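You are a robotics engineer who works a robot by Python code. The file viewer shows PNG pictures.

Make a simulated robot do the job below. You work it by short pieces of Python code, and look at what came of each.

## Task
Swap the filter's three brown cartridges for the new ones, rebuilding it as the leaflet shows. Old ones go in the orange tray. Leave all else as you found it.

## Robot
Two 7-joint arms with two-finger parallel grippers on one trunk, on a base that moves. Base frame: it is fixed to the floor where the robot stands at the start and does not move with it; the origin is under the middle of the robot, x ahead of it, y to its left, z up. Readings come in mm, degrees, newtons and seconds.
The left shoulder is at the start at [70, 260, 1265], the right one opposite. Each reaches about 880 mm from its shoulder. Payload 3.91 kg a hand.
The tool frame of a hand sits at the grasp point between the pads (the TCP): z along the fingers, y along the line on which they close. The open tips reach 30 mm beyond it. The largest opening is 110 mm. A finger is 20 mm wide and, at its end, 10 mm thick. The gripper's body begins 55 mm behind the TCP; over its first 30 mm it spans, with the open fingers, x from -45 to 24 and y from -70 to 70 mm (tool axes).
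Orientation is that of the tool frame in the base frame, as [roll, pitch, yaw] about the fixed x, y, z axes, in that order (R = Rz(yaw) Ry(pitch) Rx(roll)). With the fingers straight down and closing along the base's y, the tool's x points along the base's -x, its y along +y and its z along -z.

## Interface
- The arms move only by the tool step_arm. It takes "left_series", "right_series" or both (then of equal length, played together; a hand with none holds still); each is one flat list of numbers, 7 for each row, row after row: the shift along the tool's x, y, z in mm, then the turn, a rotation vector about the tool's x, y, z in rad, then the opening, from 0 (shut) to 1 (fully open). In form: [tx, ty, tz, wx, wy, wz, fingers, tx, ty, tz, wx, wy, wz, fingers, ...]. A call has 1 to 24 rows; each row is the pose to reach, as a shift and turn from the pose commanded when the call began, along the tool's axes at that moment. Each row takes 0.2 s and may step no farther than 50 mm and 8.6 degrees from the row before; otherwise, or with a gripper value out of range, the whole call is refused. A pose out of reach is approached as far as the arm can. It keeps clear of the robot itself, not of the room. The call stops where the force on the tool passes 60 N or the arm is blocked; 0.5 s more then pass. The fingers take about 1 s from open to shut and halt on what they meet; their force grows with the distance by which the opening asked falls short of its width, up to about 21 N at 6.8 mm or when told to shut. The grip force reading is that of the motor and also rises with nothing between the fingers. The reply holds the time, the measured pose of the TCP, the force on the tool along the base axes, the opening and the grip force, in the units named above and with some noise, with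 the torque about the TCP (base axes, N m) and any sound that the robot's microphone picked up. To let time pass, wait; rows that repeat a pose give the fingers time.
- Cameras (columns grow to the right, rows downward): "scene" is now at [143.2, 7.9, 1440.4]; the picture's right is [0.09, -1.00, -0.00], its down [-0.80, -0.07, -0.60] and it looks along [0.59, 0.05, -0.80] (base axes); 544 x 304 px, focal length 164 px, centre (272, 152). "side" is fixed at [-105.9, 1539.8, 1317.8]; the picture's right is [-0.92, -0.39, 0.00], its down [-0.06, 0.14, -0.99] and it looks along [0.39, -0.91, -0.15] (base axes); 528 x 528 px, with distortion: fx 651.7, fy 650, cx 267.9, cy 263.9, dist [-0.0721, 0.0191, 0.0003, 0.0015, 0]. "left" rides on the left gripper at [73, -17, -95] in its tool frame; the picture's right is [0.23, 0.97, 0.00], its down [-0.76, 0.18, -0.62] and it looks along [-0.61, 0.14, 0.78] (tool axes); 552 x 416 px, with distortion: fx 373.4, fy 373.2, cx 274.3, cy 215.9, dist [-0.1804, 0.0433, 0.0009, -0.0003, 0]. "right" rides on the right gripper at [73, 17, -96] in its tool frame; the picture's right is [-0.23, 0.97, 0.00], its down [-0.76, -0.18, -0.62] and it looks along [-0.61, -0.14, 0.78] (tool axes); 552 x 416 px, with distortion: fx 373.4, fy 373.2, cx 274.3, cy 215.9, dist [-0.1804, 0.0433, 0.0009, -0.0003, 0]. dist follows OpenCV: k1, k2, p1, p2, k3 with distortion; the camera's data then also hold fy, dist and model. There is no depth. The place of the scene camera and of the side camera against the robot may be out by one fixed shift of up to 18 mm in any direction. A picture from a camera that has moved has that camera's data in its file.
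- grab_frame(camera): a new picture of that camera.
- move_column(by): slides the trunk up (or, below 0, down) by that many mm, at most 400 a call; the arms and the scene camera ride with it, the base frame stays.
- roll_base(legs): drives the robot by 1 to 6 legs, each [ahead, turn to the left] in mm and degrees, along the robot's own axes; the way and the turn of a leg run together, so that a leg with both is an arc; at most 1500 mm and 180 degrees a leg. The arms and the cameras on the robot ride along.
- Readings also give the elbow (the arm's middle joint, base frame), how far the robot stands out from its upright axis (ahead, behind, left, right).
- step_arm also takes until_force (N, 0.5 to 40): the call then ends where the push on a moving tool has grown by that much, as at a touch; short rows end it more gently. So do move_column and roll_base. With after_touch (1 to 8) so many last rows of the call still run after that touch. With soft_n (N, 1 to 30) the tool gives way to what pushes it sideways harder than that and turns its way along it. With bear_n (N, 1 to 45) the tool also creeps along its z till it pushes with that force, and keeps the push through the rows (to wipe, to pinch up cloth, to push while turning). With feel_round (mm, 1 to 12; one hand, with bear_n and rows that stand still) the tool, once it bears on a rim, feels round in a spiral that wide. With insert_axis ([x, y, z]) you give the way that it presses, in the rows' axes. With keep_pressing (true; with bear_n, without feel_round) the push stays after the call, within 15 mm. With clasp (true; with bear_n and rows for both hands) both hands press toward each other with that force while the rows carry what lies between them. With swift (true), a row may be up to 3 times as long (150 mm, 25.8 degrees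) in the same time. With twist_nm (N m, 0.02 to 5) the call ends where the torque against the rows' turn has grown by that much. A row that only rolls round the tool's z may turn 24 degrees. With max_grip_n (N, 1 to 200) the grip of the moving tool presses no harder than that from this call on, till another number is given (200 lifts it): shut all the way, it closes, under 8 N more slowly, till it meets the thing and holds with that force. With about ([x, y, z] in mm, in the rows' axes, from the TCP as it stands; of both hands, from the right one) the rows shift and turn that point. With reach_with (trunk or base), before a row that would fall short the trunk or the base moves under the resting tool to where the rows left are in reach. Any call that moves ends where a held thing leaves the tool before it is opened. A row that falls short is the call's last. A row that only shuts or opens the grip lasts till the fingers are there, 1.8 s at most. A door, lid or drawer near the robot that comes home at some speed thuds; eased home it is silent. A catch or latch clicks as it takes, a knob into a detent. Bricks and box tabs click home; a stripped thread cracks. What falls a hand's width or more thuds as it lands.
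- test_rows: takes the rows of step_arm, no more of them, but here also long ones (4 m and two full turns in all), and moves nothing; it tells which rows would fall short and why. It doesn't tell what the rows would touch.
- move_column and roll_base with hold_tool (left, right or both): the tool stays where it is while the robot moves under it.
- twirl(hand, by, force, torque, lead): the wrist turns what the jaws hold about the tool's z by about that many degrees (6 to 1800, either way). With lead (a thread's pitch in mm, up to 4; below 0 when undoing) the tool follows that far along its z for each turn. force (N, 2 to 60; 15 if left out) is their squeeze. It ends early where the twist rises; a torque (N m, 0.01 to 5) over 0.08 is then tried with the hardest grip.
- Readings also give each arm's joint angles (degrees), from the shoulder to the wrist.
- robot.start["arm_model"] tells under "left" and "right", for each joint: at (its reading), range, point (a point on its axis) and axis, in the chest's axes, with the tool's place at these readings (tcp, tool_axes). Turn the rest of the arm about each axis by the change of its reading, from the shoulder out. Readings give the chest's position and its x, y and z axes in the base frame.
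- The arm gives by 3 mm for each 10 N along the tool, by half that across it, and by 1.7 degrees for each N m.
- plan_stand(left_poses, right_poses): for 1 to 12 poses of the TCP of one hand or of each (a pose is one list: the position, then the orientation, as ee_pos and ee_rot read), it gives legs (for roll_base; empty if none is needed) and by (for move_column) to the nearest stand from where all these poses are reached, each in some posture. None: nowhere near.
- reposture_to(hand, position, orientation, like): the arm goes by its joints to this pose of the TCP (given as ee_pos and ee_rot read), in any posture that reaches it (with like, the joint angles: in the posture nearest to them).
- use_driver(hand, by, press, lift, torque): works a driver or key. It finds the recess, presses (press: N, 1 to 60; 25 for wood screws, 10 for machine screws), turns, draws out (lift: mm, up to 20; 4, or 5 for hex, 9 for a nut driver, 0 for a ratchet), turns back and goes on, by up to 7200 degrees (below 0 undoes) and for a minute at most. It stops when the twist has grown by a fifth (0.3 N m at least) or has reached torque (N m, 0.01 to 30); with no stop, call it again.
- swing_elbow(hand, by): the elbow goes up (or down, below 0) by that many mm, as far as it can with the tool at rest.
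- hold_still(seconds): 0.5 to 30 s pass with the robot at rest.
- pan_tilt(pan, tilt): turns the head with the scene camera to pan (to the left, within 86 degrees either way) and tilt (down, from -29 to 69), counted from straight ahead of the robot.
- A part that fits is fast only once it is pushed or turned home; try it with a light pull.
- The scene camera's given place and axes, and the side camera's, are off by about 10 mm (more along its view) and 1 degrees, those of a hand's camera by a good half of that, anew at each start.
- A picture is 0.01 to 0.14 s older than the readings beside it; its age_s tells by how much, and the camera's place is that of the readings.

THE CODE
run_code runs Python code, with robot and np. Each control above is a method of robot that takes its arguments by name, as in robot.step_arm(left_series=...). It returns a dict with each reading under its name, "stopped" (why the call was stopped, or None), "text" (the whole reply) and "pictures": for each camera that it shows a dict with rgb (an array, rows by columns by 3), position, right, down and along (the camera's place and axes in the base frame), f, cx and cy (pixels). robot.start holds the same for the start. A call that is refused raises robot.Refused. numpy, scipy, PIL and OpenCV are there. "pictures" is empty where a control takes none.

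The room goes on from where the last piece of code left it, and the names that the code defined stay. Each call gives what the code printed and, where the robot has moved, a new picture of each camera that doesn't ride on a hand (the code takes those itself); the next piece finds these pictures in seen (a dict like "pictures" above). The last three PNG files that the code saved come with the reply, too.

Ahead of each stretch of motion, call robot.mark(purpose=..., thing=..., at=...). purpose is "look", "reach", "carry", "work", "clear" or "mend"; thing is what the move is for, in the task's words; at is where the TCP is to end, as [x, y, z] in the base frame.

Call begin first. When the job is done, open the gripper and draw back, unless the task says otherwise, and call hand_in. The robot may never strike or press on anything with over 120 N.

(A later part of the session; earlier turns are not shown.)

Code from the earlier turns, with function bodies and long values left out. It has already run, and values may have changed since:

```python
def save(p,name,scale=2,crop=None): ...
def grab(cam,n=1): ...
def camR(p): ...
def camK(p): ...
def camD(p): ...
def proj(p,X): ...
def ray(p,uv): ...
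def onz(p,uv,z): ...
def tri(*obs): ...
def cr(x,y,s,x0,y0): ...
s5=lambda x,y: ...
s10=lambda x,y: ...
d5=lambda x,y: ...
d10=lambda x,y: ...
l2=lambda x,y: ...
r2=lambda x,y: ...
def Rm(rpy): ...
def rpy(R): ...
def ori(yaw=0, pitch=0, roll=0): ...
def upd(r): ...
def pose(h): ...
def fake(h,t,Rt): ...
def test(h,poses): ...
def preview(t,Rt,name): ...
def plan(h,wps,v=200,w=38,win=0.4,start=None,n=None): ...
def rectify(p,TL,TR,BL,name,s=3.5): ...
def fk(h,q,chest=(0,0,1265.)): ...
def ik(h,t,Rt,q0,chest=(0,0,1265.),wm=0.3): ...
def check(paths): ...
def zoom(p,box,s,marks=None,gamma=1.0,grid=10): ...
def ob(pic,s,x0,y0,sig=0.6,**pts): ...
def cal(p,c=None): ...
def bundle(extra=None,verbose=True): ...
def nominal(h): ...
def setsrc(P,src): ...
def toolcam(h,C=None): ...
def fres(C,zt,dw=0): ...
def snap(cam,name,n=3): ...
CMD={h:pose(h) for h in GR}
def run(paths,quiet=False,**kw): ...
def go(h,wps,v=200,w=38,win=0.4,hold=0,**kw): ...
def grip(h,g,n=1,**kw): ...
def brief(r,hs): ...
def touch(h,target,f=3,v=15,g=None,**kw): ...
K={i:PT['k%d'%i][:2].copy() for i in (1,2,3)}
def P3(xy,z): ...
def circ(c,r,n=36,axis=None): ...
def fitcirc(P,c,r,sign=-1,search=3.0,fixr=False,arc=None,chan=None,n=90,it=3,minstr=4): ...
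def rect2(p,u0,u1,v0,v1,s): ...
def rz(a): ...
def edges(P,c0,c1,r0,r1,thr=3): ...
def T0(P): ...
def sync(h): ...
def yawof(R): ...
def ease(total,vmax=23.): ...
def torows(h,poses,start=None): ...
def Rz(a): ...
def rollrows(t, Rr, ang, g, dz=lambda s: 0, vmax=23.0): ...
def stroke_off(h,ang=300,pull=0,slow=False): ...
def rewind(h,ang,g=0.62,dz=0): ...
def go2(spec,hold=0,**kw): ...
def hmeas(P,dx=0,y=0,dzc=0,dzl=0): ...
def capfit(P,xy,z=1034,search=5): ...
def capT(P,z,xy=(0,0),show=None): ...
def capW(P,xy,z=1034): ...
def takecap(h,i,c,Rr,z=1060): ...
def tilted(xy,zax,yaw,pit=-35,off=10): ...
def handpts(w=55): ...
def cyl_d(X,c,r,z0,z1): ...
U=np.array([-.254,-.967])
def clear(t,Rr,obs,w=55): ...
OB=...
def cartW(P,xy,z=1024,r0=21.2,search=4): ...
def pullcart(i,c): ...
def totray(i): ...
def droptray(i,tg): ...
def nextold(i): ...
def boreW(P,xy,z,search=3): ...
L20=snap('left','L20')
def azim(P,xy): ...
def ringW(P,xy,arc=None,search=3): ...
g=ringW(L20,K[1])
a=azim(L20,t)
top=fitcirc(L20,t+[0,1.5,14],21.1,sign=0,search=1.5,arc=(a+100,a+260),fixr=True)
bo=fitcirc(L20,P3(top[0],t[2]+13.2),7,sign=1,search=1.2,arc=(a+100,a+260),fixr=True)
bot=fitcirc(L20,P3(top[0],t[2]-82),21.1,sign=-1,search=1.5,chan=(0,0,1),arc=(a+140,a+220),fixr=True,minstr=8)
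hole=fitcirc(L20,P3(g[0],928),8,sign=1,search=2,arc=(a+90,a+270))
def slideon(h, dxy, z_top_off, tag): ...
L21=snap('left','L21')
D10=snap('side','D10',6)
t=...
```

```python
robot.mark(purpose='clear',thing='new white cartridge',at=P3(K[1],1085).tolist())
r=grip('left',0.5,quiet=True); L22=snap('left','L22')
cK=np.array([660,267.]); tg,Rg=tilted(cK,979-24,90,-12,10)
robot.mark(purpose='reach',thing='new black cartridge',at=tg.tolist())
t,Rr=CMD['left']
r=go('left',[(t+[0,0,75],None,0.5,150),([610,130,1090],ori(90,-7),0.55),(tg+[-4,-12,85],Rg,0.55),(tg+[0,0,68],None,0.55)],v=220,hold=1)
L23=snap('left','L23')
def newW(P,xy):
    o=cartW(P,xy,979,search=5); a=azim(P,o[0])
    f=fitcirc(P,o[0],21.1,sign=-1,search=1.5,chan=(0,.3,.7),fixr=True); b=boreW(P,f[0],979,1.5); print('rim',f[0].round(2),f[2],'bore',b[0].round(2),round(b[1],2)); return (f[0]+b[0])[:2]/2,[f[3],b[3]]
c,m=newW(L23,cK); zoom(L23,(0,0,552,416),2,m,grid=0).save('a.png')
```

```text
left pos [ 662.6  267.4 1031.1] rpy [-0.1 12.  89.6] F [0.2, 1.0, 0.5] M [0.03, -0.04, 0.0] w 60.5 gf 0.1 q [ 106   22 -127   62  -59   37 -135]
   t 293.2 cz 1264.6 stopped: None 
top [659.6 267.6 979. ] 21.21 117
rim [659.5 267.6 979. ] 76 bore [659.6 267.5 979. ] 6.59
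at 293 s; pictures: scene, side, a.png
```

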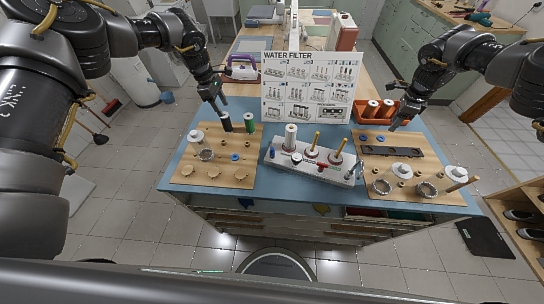

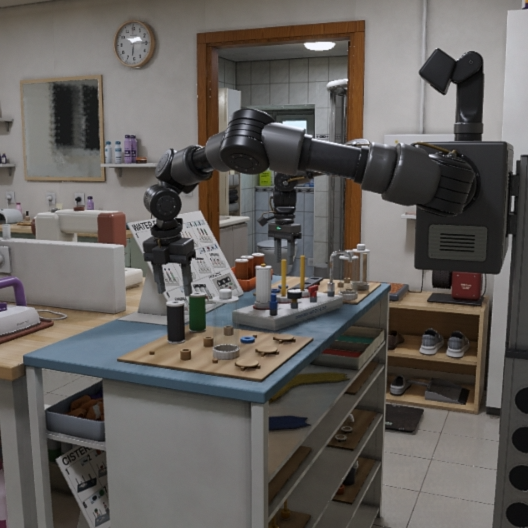

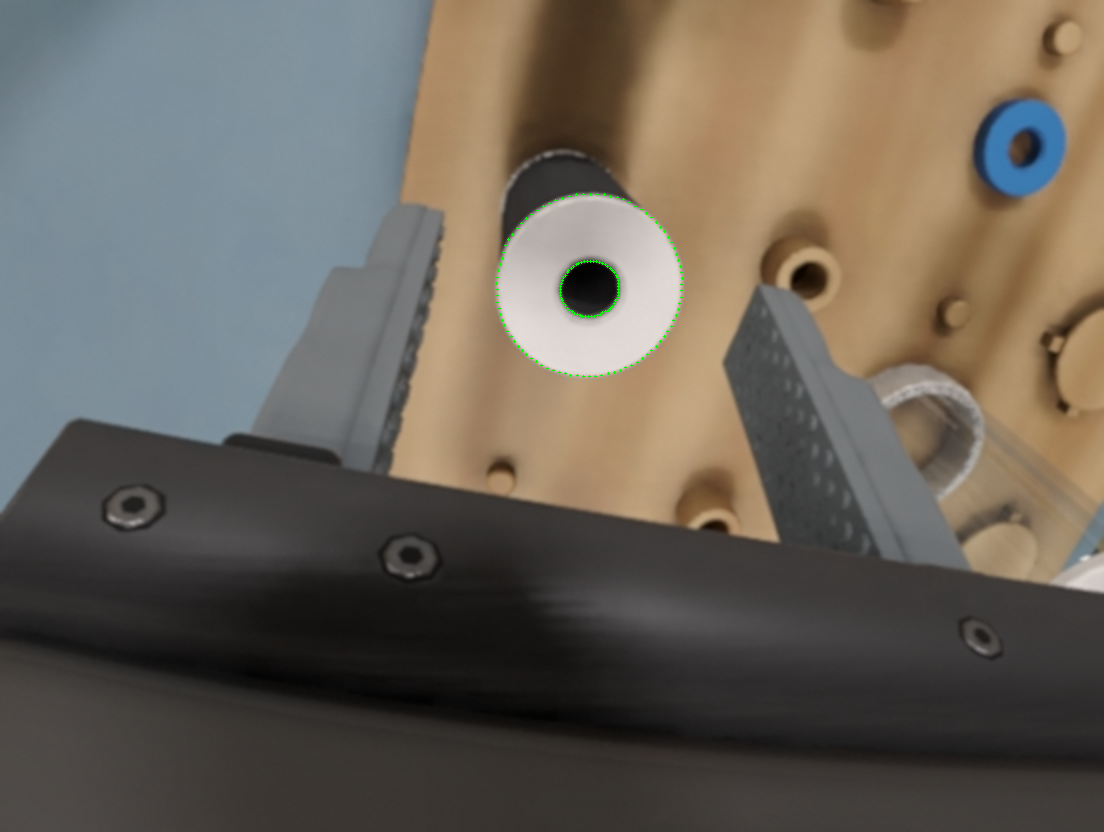

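```python
def fetch(c,i,pit,dz,name,lab):
    tg,Rg=tilted(c,979-dz,90,pit,10); sync('left')
    r=go('left',[(tg,Rg,0.52)],v=120,hold=1)
    r=grip('left',0,2); P=snap('left','nh%d'%i); t=pose('left')[0]
    ts,_=tilted(K[i],1024-dz,90,pit,10)
    robot.mark(purpose='carry',thing='new %s cartridge onto the %s rod'%(name,lab),at=ts.tolist())
    t,Rr=CMD['left']
    r=go('left',[(t+[0,0,15],None,0,60),(t+[0,0,135],None,0,170),([.7*t[0]+.3*ts[0]+10,.7*t[1]+.3*ts[1],ts[2]+135],Rg,0),(ts+[7,28,133],Rg,0),(ts+[0,0,120],None,0,100)],v=220,hold=1)
    return P,snap('left','nv%d'%i),ts
Pg,P,ts=fetch(c,2,-12,24,'black','CARBON'); D11=snap('side','D11',8)
t,Rt=pose('left'); ax=t+10*Rt[:,2]
zoom(P,(150,0,450,300),4,[proj(cal(P),circ(ax+[0,0,24],21.1)),proj(cal(P),circ(ax+[0,0,-72],21.1)),proj(cal(P),circ(P3(K[2],914),29.45))],grid=0).save('a.png')
zoom(D11,(255,205,315,310),10,gamma=.8).save('b.png')
```

```text
left pos [660.2 271.8 966.6] rpy [ 0.1 12.  90.1] F [-0.5, 0.9, 0.0] M [0.01, -0.02, 0.02] w 57.6 gf 0.2 q [  99   22 -127   60  -55   32 -134]
   t 294.6 cz 1264.6 stopped: None 
left pos [659.8 271.5 966.5] rpy [ 0.1 12.  90.1] F [-0.2, -0.2, -0.1] M [-0.02, -0.02, 0.0] w 39.6 gf 20.8 q [  99   22 -127   61  -54   32 -134]
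   t 295.5 cz 1264.6 stopped: None 
left pos [ 533.3 -102.7 1129.3] rpy [ 0.1 12.  90.1] F [-0.1, -0.3, 0.2] M [-0.02, -0.03, 0.02] w 39.6 gf 20.9 q [ 114  -10 -104   71  -66   29  -93]
   t 299.4 cz 1264.6 stopped: None
at 299 s; pictures: scene, side, a.png, b.png
```

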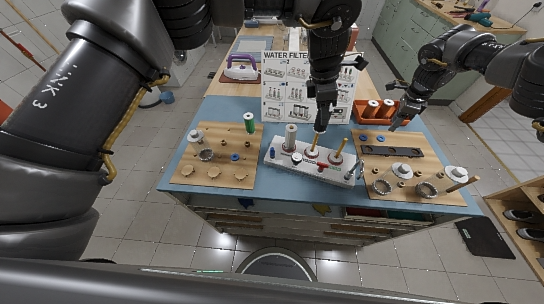

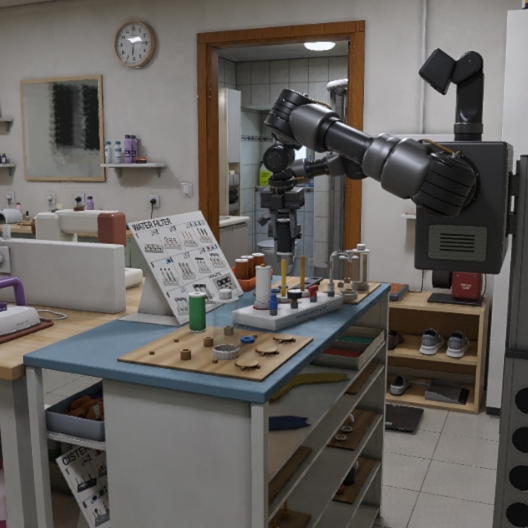

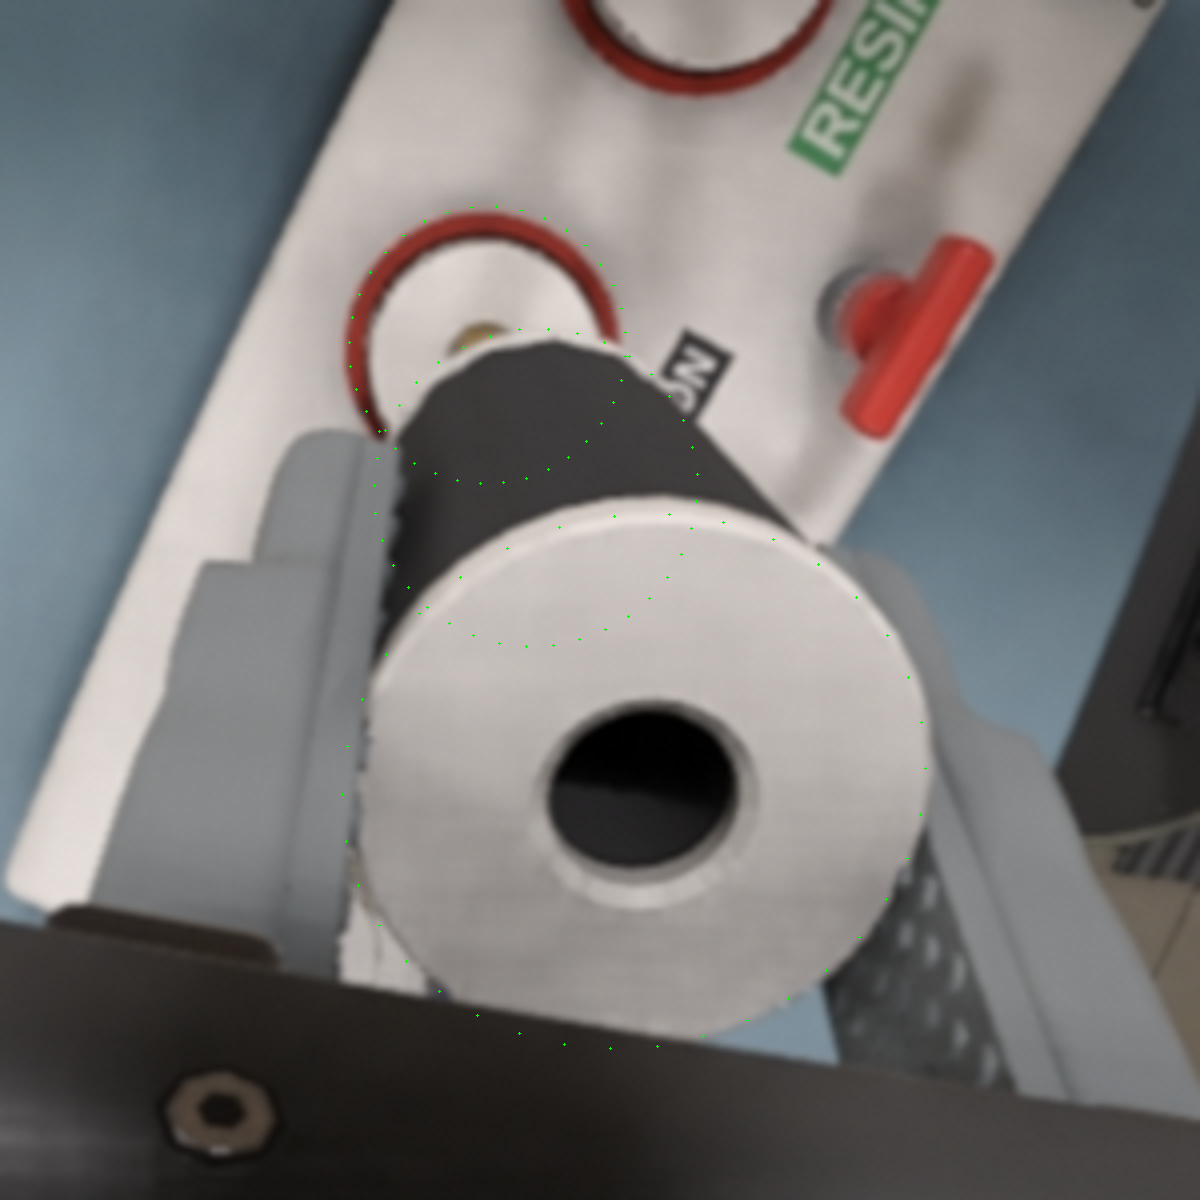

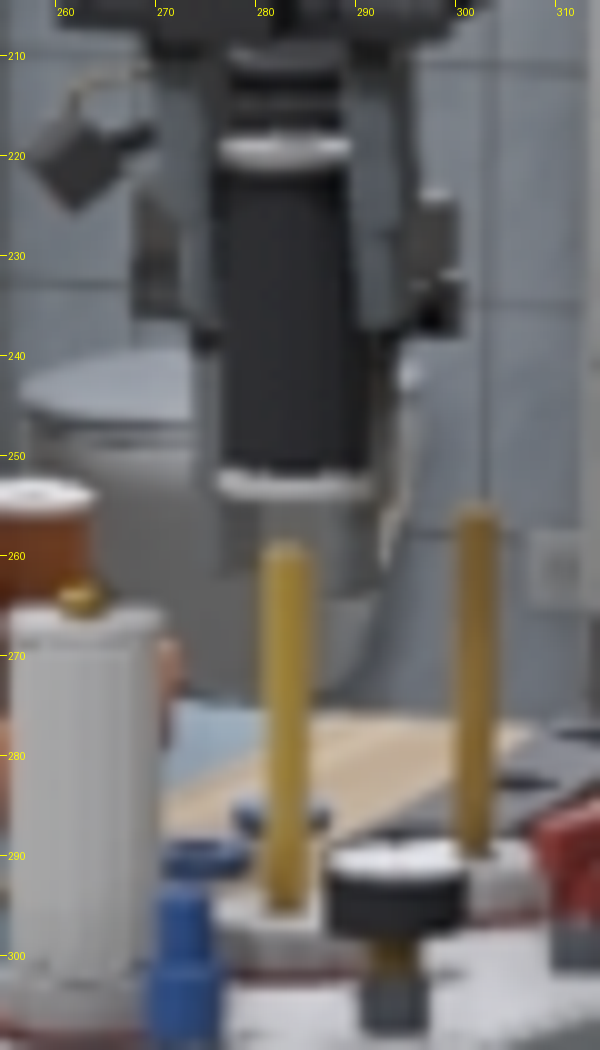

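```python
np.set_printoptions(precision=2)
t,Rt=pose('left'); ax=t+10*Rt[:,2]; a=azim(P,ax); ztop=t[2]+12.5
g=ringW(P,K[2],arc=(a+115,a+330))
bo=fitcirc(P,P3(ax,ztop-.8),6.8,sign=1,search=2,arc=(a+90,a+270),fixr=True); print('bore',bo[:3])
top=fitcirc(P,P3(bo[0],ztop-3),21.1,sign=-1,search=1.5,arc=(a+120,a+240)); print('top low edge',top[:3])
far=fitcirc(P,P3(bo[0],ztop),21.1,sign=0,search=1.5,arc=(a-90,a+90)); print('far',far[:3])
bot=fitcirc(P,P3(bo[0],ztop-96),21.1,sign=-1,search=1.5,chan=(0,0,1),arc=(a+120,a+235),fixr=True,minstr=4); print('bottom',bot[:3])
zoom(P,(200,30,400,280),5,[g[3],top[3],bo[3],bot[3],far[3]],grid=0).save('a.png'); np.set_printoptions(precision=1)
def sidecol(D,rows,c0,c1,sign=1):
    pr=D['rgb'][rows[0]:rows[1]].astype(float).mean((0,2)); d=np.gradient(pr); return [(round(i+.5*(abs(d[i-1])-abs(d[i+1]))/(abs(d[i-1])-2*abs(d[i])+abs(d[i+1])),2),int(d[i])) for i in range(c0,c1) if abs(d[i])>4 and abs(d[i])>=abs(d[i-1]) and abs(d[i])>abs(d[i+1])]
print([(float(a),b) for a,b in sidecol(D11,(241,250),270,296)])
yl=D11['rgb'][261:272].astype(float).mean(0); yv=np.clip(yl[:,0]-yl[:,2]-5,0,None)[276:290]; print('rod col',(yv*np.arange(276,290)).sum()/yv.sum(), proj(cal(D11),[P3(K[2],1015),P3(K[2],1070)]))
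```

```text
ring [ 534.08 -103.47  914.  ] 97
bore (array([ 532.7 , -105.15, 1141.  ]), 6.8, 75)
top low edge (array([ 532.93, -105.38, 1138.8 ]), np.float64(20.673755078316), 86)
far (array([ 532.58, -104.44, 1141.8 ]), np.float64(21.58684443824211), 56)
bottom (array([ 532.25, -104.87, 1045.8 ]), 21.1, 49)
[(273.86, -27), (276.74, -21), (294.14, 36)]
rod col 283.1935765785449 [[283.3 265.4]
 [283.4 245.5]]
at 299 s; pictures: a.png
```

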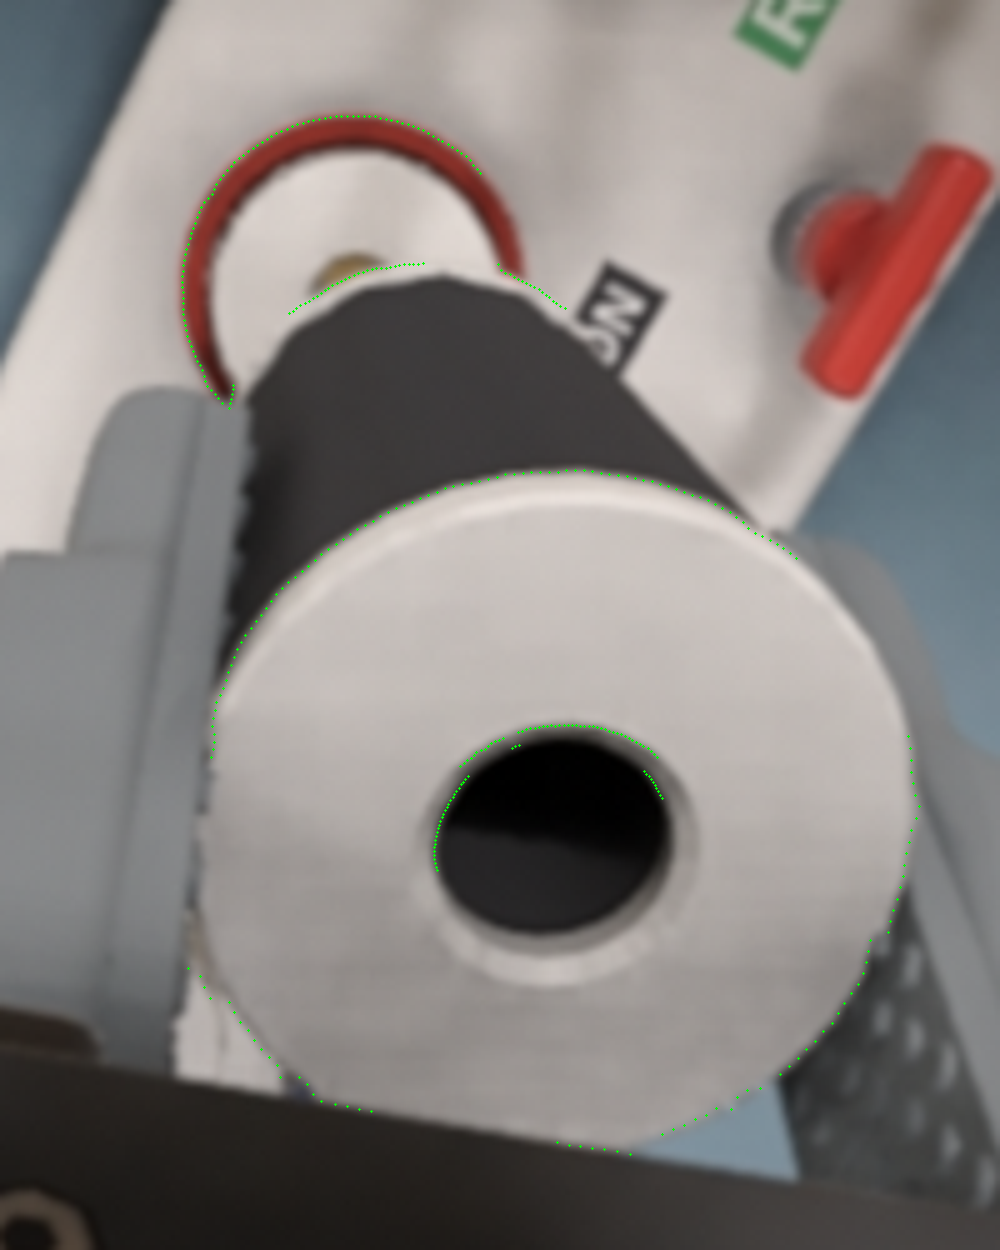

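```python
def slideon(h,dxy,z_top_off):
    sync(h); t,Rr=CMD[h]; c=t[:2]+np.array(dxy); zs=1024-z_top_off; z1=zs+103-14
    n=int(np.ceil((t[2]-z1)/4.4)); rows=[(P3(c,t[2]+(z1-t[2])*(k+1)/n),Rr,0) for k in range(n)]
    r=run({h:rows},until_force=3.5)
    if r['stopped']: return r
    c=CMD[h][0][:2]
    r=go(h,[(P3(c,zs+8),None,0)],v=70,hold=1)
    r=touch(h,P3(c,zs-8),7,12)
    return r
r=slideon('left',[1.6,1.3],12.5)
L24=snap('left','L24'); D12=snap('side','D12',6)
zoom(L24,(150,0,450,300),3,grid=0).save('a.png'); zoom(D12,(240,230,320,320),10,[proj(cal(D12),circ(P3(K[2],1024),21.1))],gamma=.8).save('b.png')
```

```text
left pos [ 533.9  -99.7 1100.3] rpy [ 0.1 12.  90.1] F [-1.0, -0.2, -0.5] M [-0.01, -0.02, 0.02] w 39.6 gf 20.8 q [ 110   -9 -106   72  -65   26  -93]
   t 301.3 cz 1264.6 stopped: None 
left pos [ 534.3 -101.2 1020.6] rpy [ 0.1 12.  90.1] F [0.0, 0.2, -0.6] M [0.05, 0.04, -0.04] w 39.6 gf 20.3 q [ 102  -10 -109   72  -60   19  -93]
   t 303.3 cz 1264.6 stopped: None 
left pos [ 535.4 -101.1 1011.3] rpy [ 0.1 12.  90.1] F [1.1, -0.9, 0.8] M [0.02, -0.04, -0.01] w 39.6 gf 21.0 q [ 102  -10 -110   72  -60   19  -93]
   t 305.2 cz 1264.4 stopped: stopped in row 7 (left hand): the force on the tool changed by as much as was asked; the commanded pose now lies on the row's line, as far along as the tool got ["stopped in row 7 (left hand): the force on the tool changed by as much as was asked; the commanded pose now lies on the row's line, as far along as the tool got"]
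at 305 s; pictures: scene, side, a.png, b.png
```

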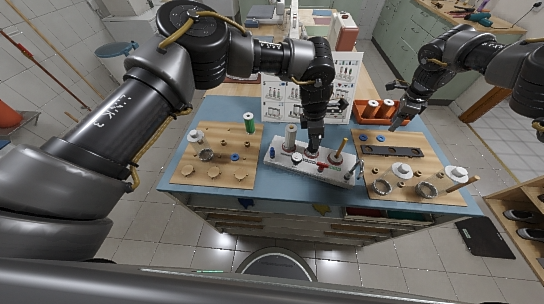

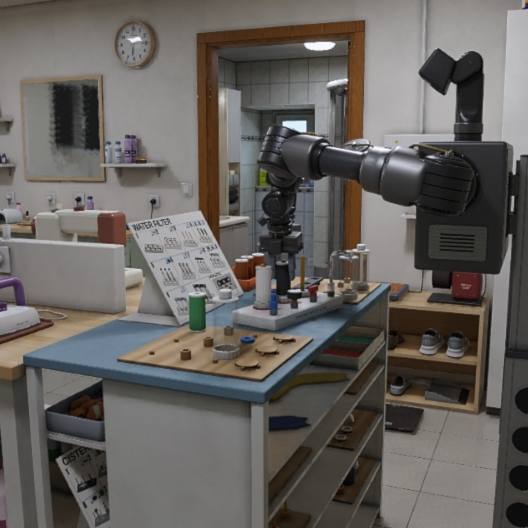

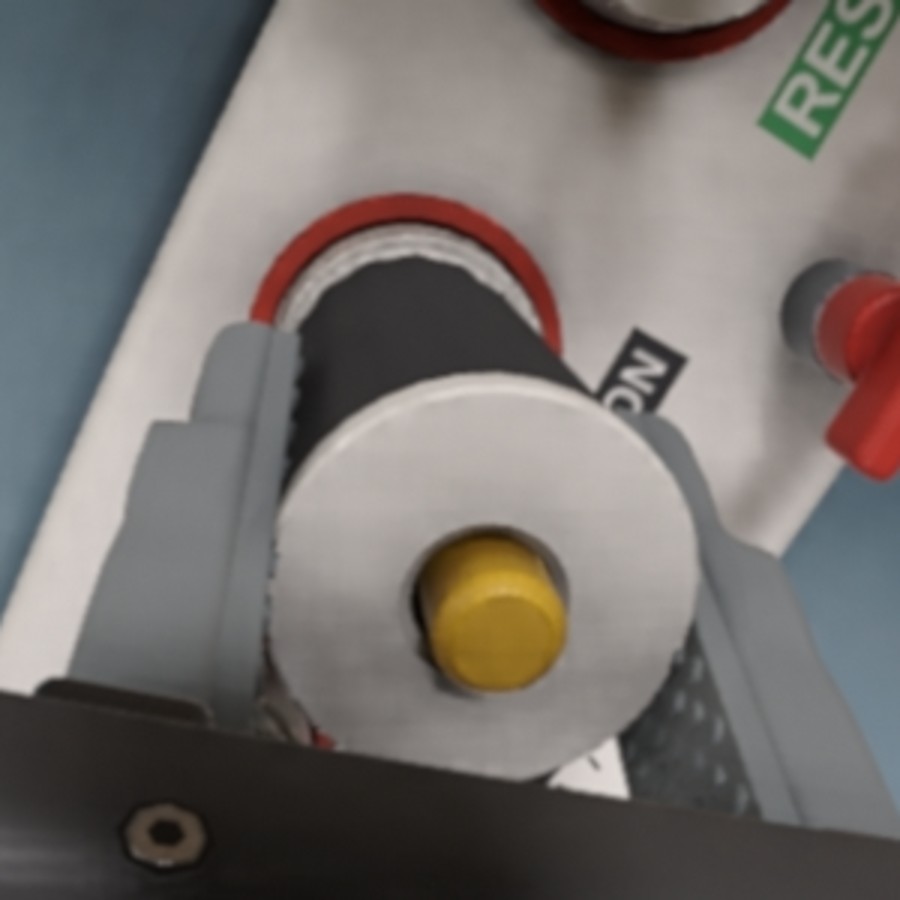

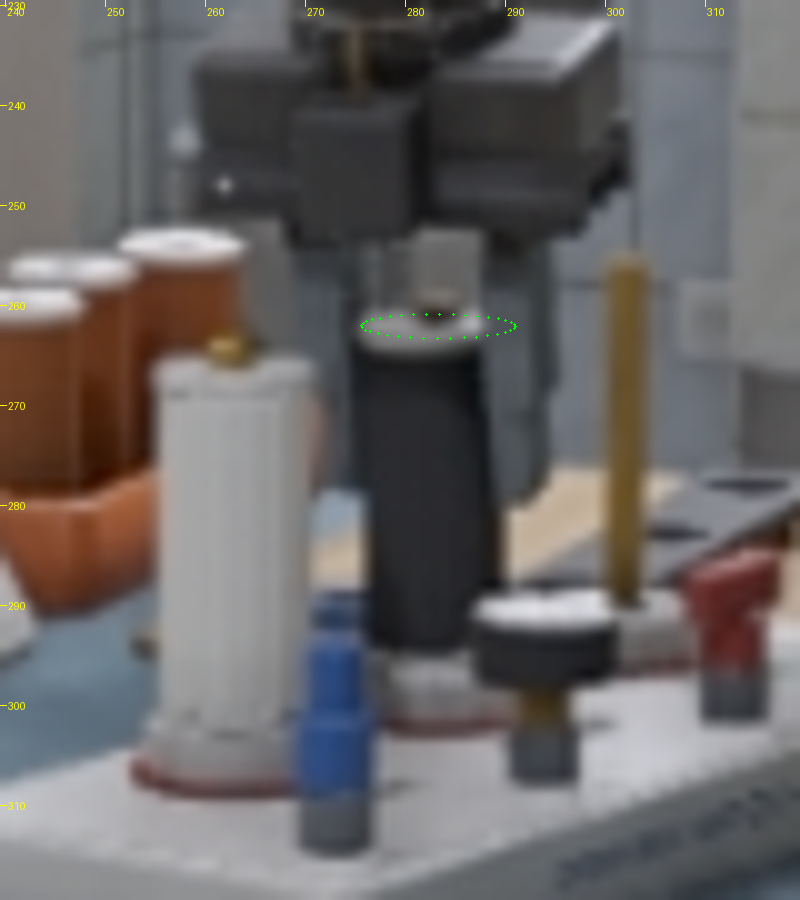

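```python
robot.mark(purpose='clear',thing='new black cartridge',at=P3(K[2],1085).tolist())
r=grip('left',0.5,quiet=True); L25=snap('left','L25')
cG=np.array([660,160.5]); tg,Rg=tilted(cG,979-18,90,-25,10)
robot.mark(purpose='reach',thing='new green cartridge',at=tg.tolist())
t,Rr=CMD['left']
r=go('left',[(t+[0,0,80],None,0.5,150),([610,50,1095],ori(90,-19),0.55),(tg+[-4,-10,85],Rg,0.55),(tg+[0,0,62],None,0.55)],v=220,hold=1)
L26=snap('left','L26'); c,m=newW(L26,cG); zoom(L26,(0,0,552,416),2,m,grid=0).save('a.png')
```

```text
left pos [ 661.2  163.8 1031.6] rpy [-0.1 25.2 89.7] F [-0.3, -0.3, -0.5] M [-0.03, -0.02, -0.02] w 60.2 gf 0.0 q [ 101   21 -116   65  -53   36 -126]
   t 308.9 cz 1264.6 stopped: None 
top [660.2 163.  979. ] 21.14 117
rim [660.2 163.  979. ] 89 bore [660.3 163.  979. ] 6.75
at 309 s; pictures: scene, side, a.png
```

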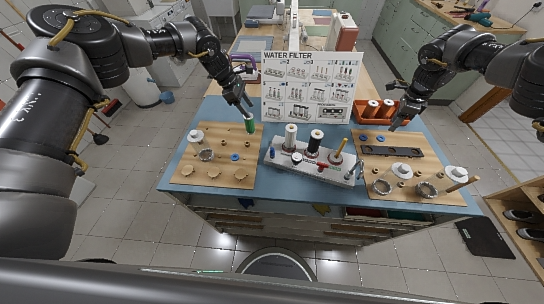

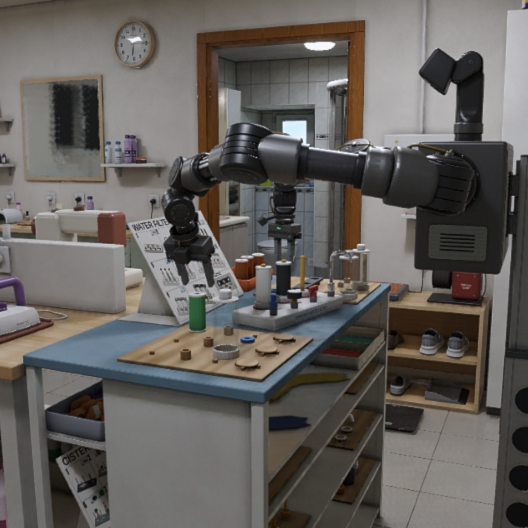

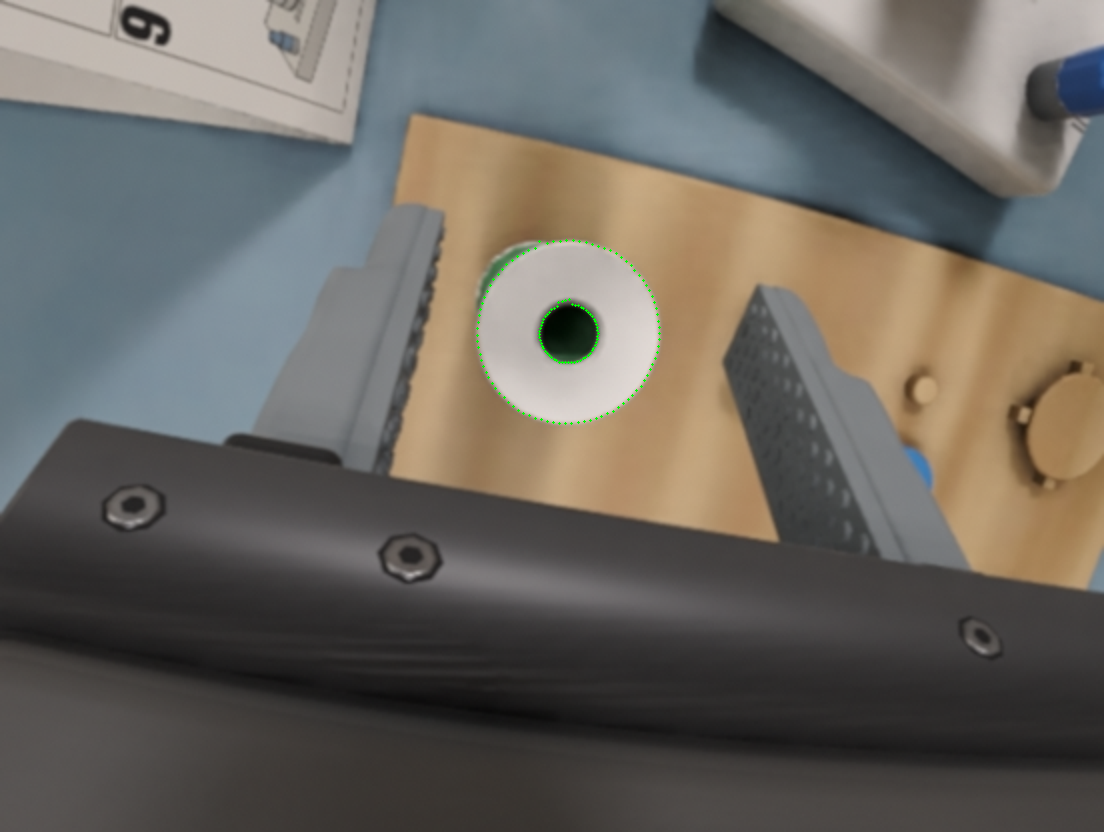

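```python
Pg,P,ts=fetch(c,3,-25,18,'green','RESIN'); D13=snap('side','D13',8)
t,Rt=pose('left'); ax=t+10*Rt[:,2]
zoom(P,(150,0,450,300),4,[proj(cal(P),circ(ax+[0,0,18],21.1)),proj(cal(P),circ(ax+[0,0,-78],21.1)),proj(cal(P),circ(P3(K[3],914),29.45))],grid=0).save('a.png')
zoom(D13,(275,200,335,305),10,gamma=.8).save('b.png')
```

```text
left pos [659.4 167.8 969.6] rpy [-0.  25.2 90.1] F [-0.5, -0.4, -0.1] M [-0.02, 0.01, 0.01] w 57.5 gf 0.0 q [  95   21 -117   63  -49   32 -127]
   t 310.5 cz 1264.6 stopped: None 
left pos [657.5 167.1 970.7] rpy [-0.  25.2 90.1] F [0.7, 0.5, 0.0] M [-0.01, 0.02, -0.03] w 39.9 gf 21.1 q [  95   21 -117   63  -49   32 -127]
   t 311.4 cz 1264.6 stopped: None 
left pos [ 512.9 -190.9 1134.3] rpy [ 0.1 25.  90.3] F [-0.6, 0.0, -0.2] M [-0.01, 0.01, -0.01] w 39.9 gf 21.2 q [109 -13 -98  69 -58  23 -87]
   t 315.2 cz 1264.6 stopped: None
at 315 s; pictures: scene, side, a.png, b.png
```

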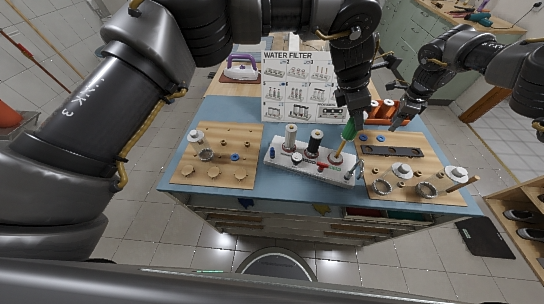

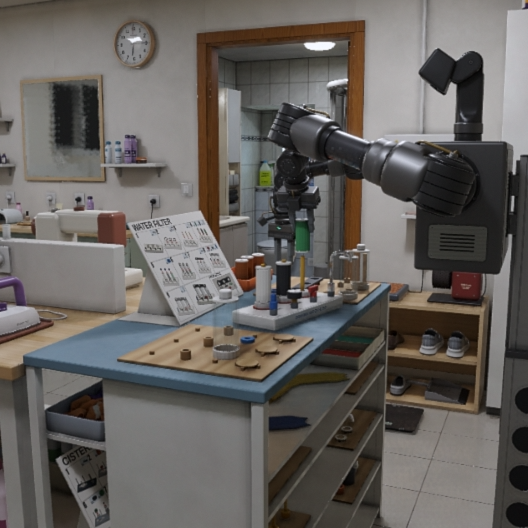

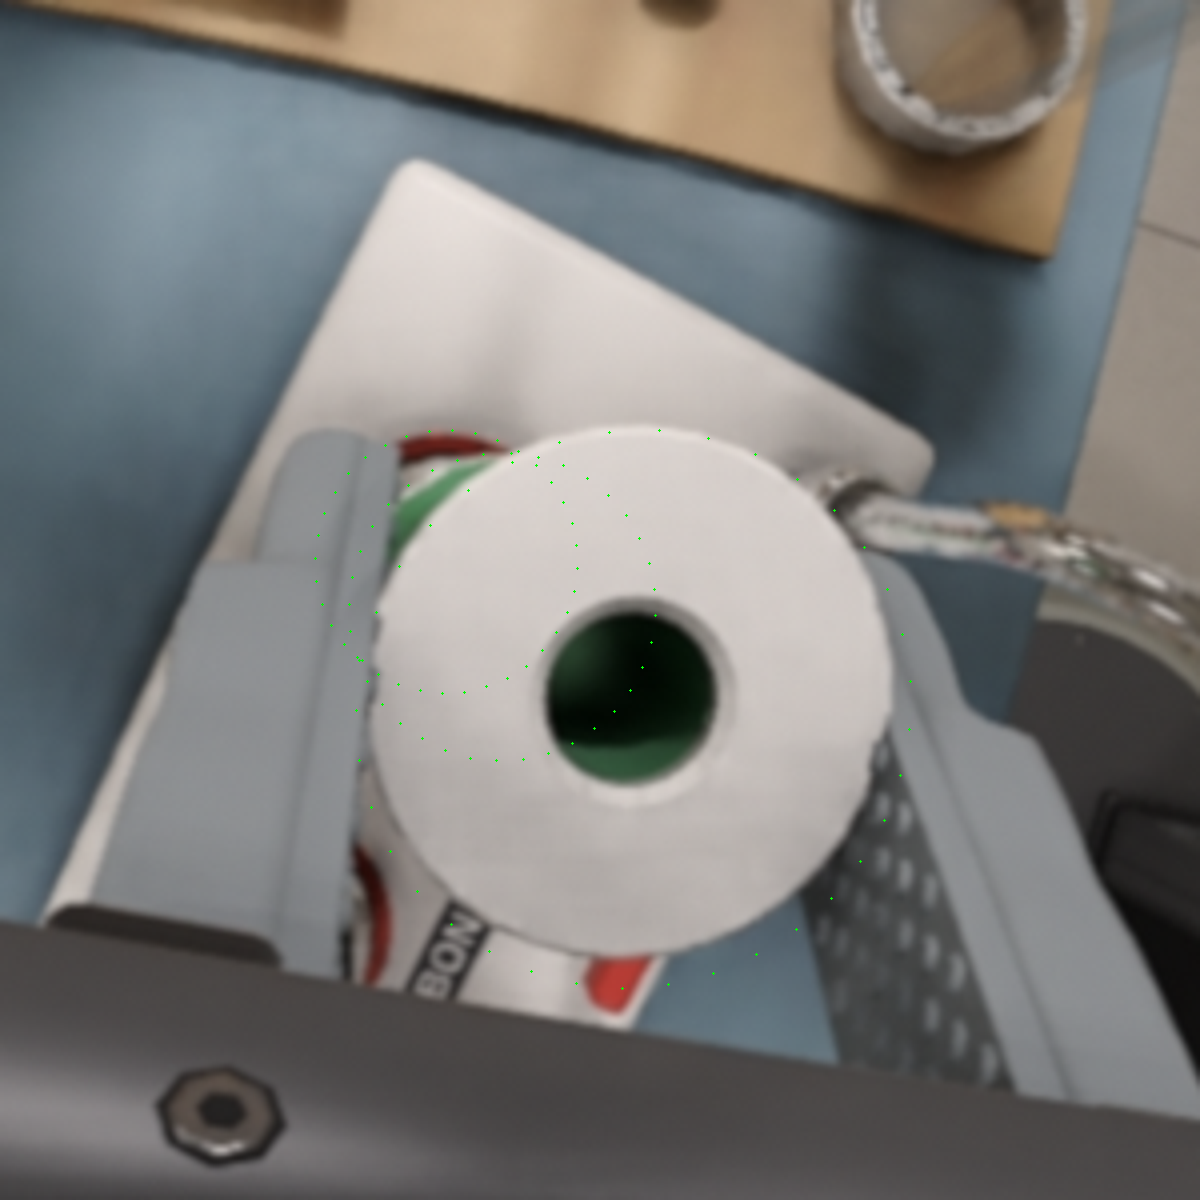

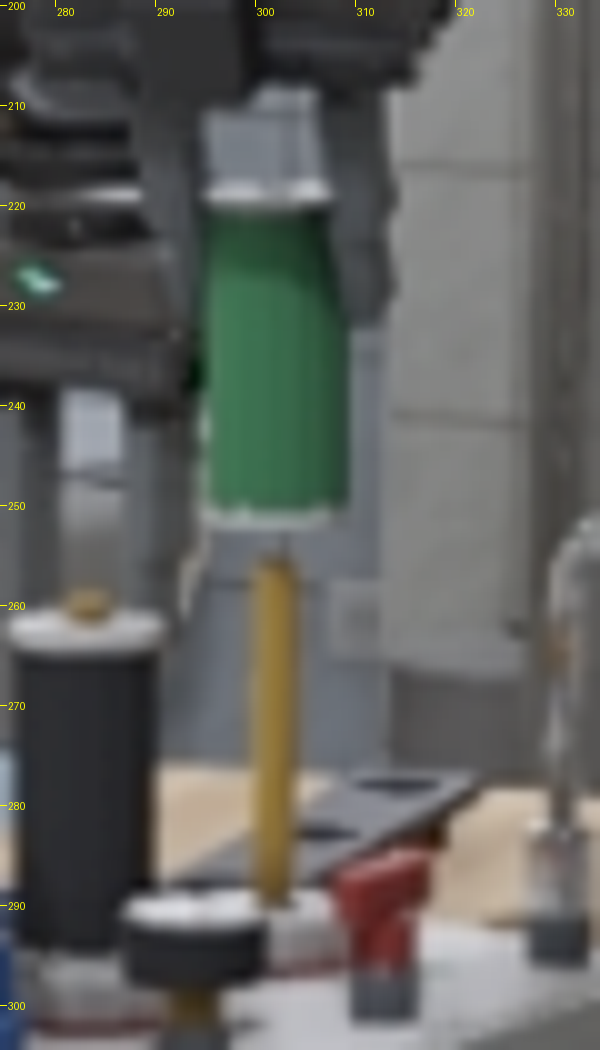

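```python
np.set_printoptions(precision=2)
def topfit(P):
    t,Rt=P['tool']; ax=t+10*Rt[:,2]; z=ax[2]+14; c=P3(ax+[0,-1,0],z); C=cal(P)['position']; a=azim(P,ax)
    f=fitcirc(P,c,20.5,sign=-1,search=2.5,chan=(.5,0,.5),n=160,minstr=6)
    k=21.15/f[1]; c=C+(f[0]-C)*k; print('top',c,'r',f[1],f[2],'top above TCP',c[2]-t[2],'offset',(c-ax)[:2]); return c,f[3]
topfit(Pg); ct,uv=topfit(P)
a=azim(P,K[3]); print(a)
g3=fitcirc(P,P3(K[3],914),29.45,sign=-1,search=3,chan=(1,-1,0),arc=(255,295),fixr=True,minstr=5); print('ring3',g3[:3])
g2=fitcirc(P,P3(K[2],914),29.45,sign=-1,search=4,chan=(1,-1,0),arc=(150,225),fixr=True,minstr=5); print('ring2',g2[:3],'-> 3:',g2[0][:2]+92.3*U)
bot=fitcirc(P,P3(ct,ct[2]-93),20.2,sign=-1,search=2,chan=(-1,1,0),arc=(285,335),fixr=True,minstr=3); print('green edge',bot[:3])
zoom(P,(200,80,400,280),5,[uv,g3[3],g2[3],bot[3]],grid=0).save('a.png'); np.set_printoptions(precision=1)
yl=D13['rgb'][257:272].astype(float).mean(0); yv=np.clip(yl[:,0]-yl[:,2]-5,0,None)[296:309]; print('rod col',(yv*np.arange(296,309)).sum()/yv.sum())
for rows in((234,241),(243,250)):
    gl=D13['rgb'][rows[0]:rows[1]].astype(float).mean(0); gv=(gl[:,1]-gl[:,0])[290:315]; print(gv.round())
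```

```text
top [656.65 162.15 978.48] r 21.697233139100923 157 top above TCP 7.78349674174558 offset [-0.86 -0.69]
top [ 512.07 -195.84 1136.19] r 20.59164950851915 141 top above TCP 1.8947327832183873 offset [-0.84 -0.71]
154.545492821715
ring3 (array([ 510.5 , -193.83,  914.  ]), 29.45, 78)
ring2 (array([ 535.  , -103.16,  914.  ]), 29.45, 67) -> 3: [ 511.56 -192.41]
green edge (array([ 510.96, -196.56, 1043.19]), 20.2, 75)
rod col 301.99535099953505
[-0. -1. -1.  2. 11. 26. 42. 50. 52. 51. 50. 49. 48. 46. 43. 41. 38. 34. 28. 19. 11.  6.  4.  3.  2.]
[ 3.  1.  1.  2.  8. 22. 37. 47. 50. 49. 49. 48. 47. 44. 42. 39. 37. 33. 27. 18. 10.  6.  4.  3.  2.]
at 315 s; pictures: a.png
```

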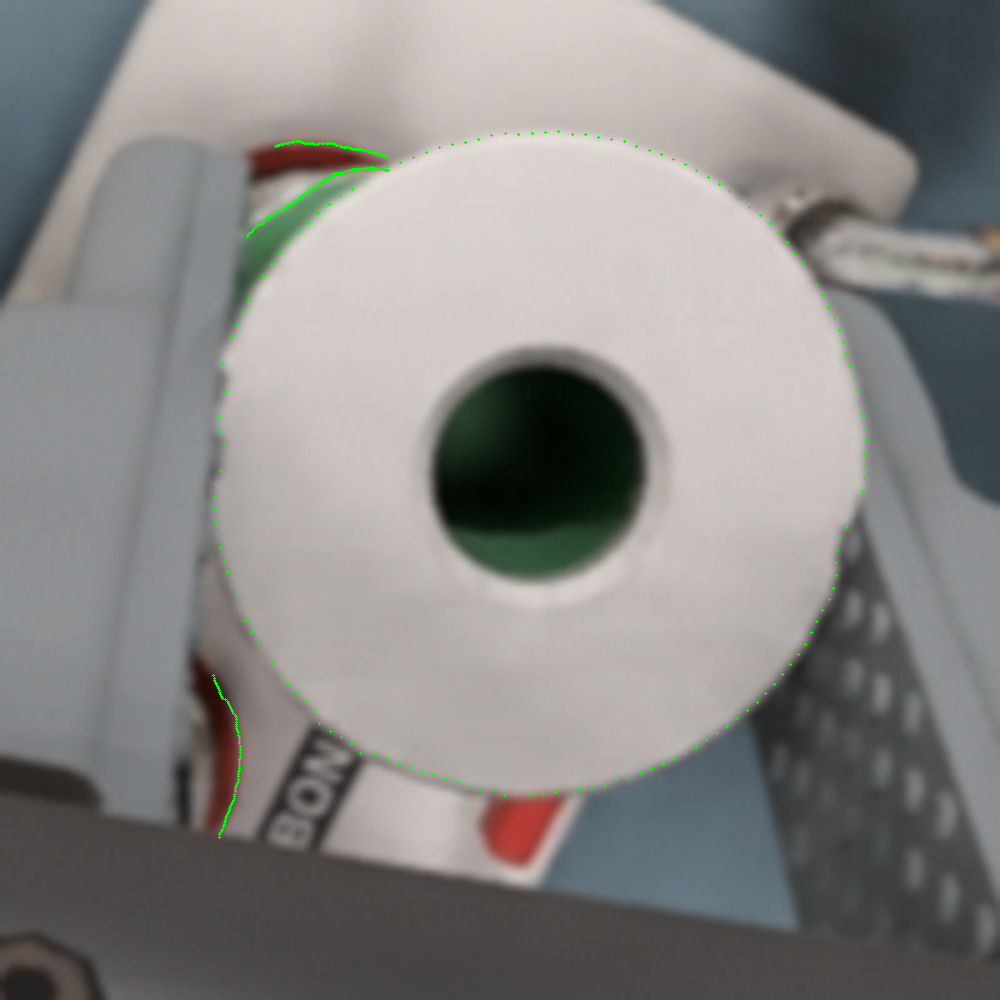

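```python
r=slideon('left',[-0.8,2.2],1.9)
L27=snap('left','L27'); D14=snap('side','D14',6)
zoom(L27,(150,0,450,300),3,grid=0).save('a.png'); zoom(D14,(240,230,340,320),10,[proj(cal(D14),circ(P3(K[3],1024),21.1))],gamma=.8).save('b.png')
```

```text
left pos [ 510.7 -187.7 1112.3] rpy [ 0.1 25.  90.2] F [-0.3, -0.5, -1.5] M [0.01, -0.03, 0.02] w 39.9 gf 21.2 q [107 -12 -99  71 -57  20 -87]
   t 316.9 cz 1264.6 stopped: None 
left pos [ 510.1 -189.3 1029.6] rpy [ 0.1 25.  90.2] F [0.0, 0.0, -0.5] M [0.01, 0.01, 0.0] w 39.9 gf 20.7 q [  99  -13 -104   71  -52   14  -89]
   t 319.4 cz 1264.6 stopped: None 
left pos [ 511.4 -189.2 1021.5] rpy [ 0.  25.  90.2] F [1.6, 0.4, 0.2] M [-0.04, -0.04, 0.04] w 39.9 gf 21.0 q [  98  -13 -104   71  -52   14  -90]
   t 321.3 cz 1264.5 stopped: stopped in row 7 (left hand): the force on the tool changed by as much as was asked; the commanded pose now lies on the row's line, as far along as the tool got ["stopped in row 7 (left hand): the force on the tool changed by as much as was asked; the commanded pose now lies on the row's line, as far along as the tool got"]
at 321 s; pictures: scene, side, a.png, b.png
```

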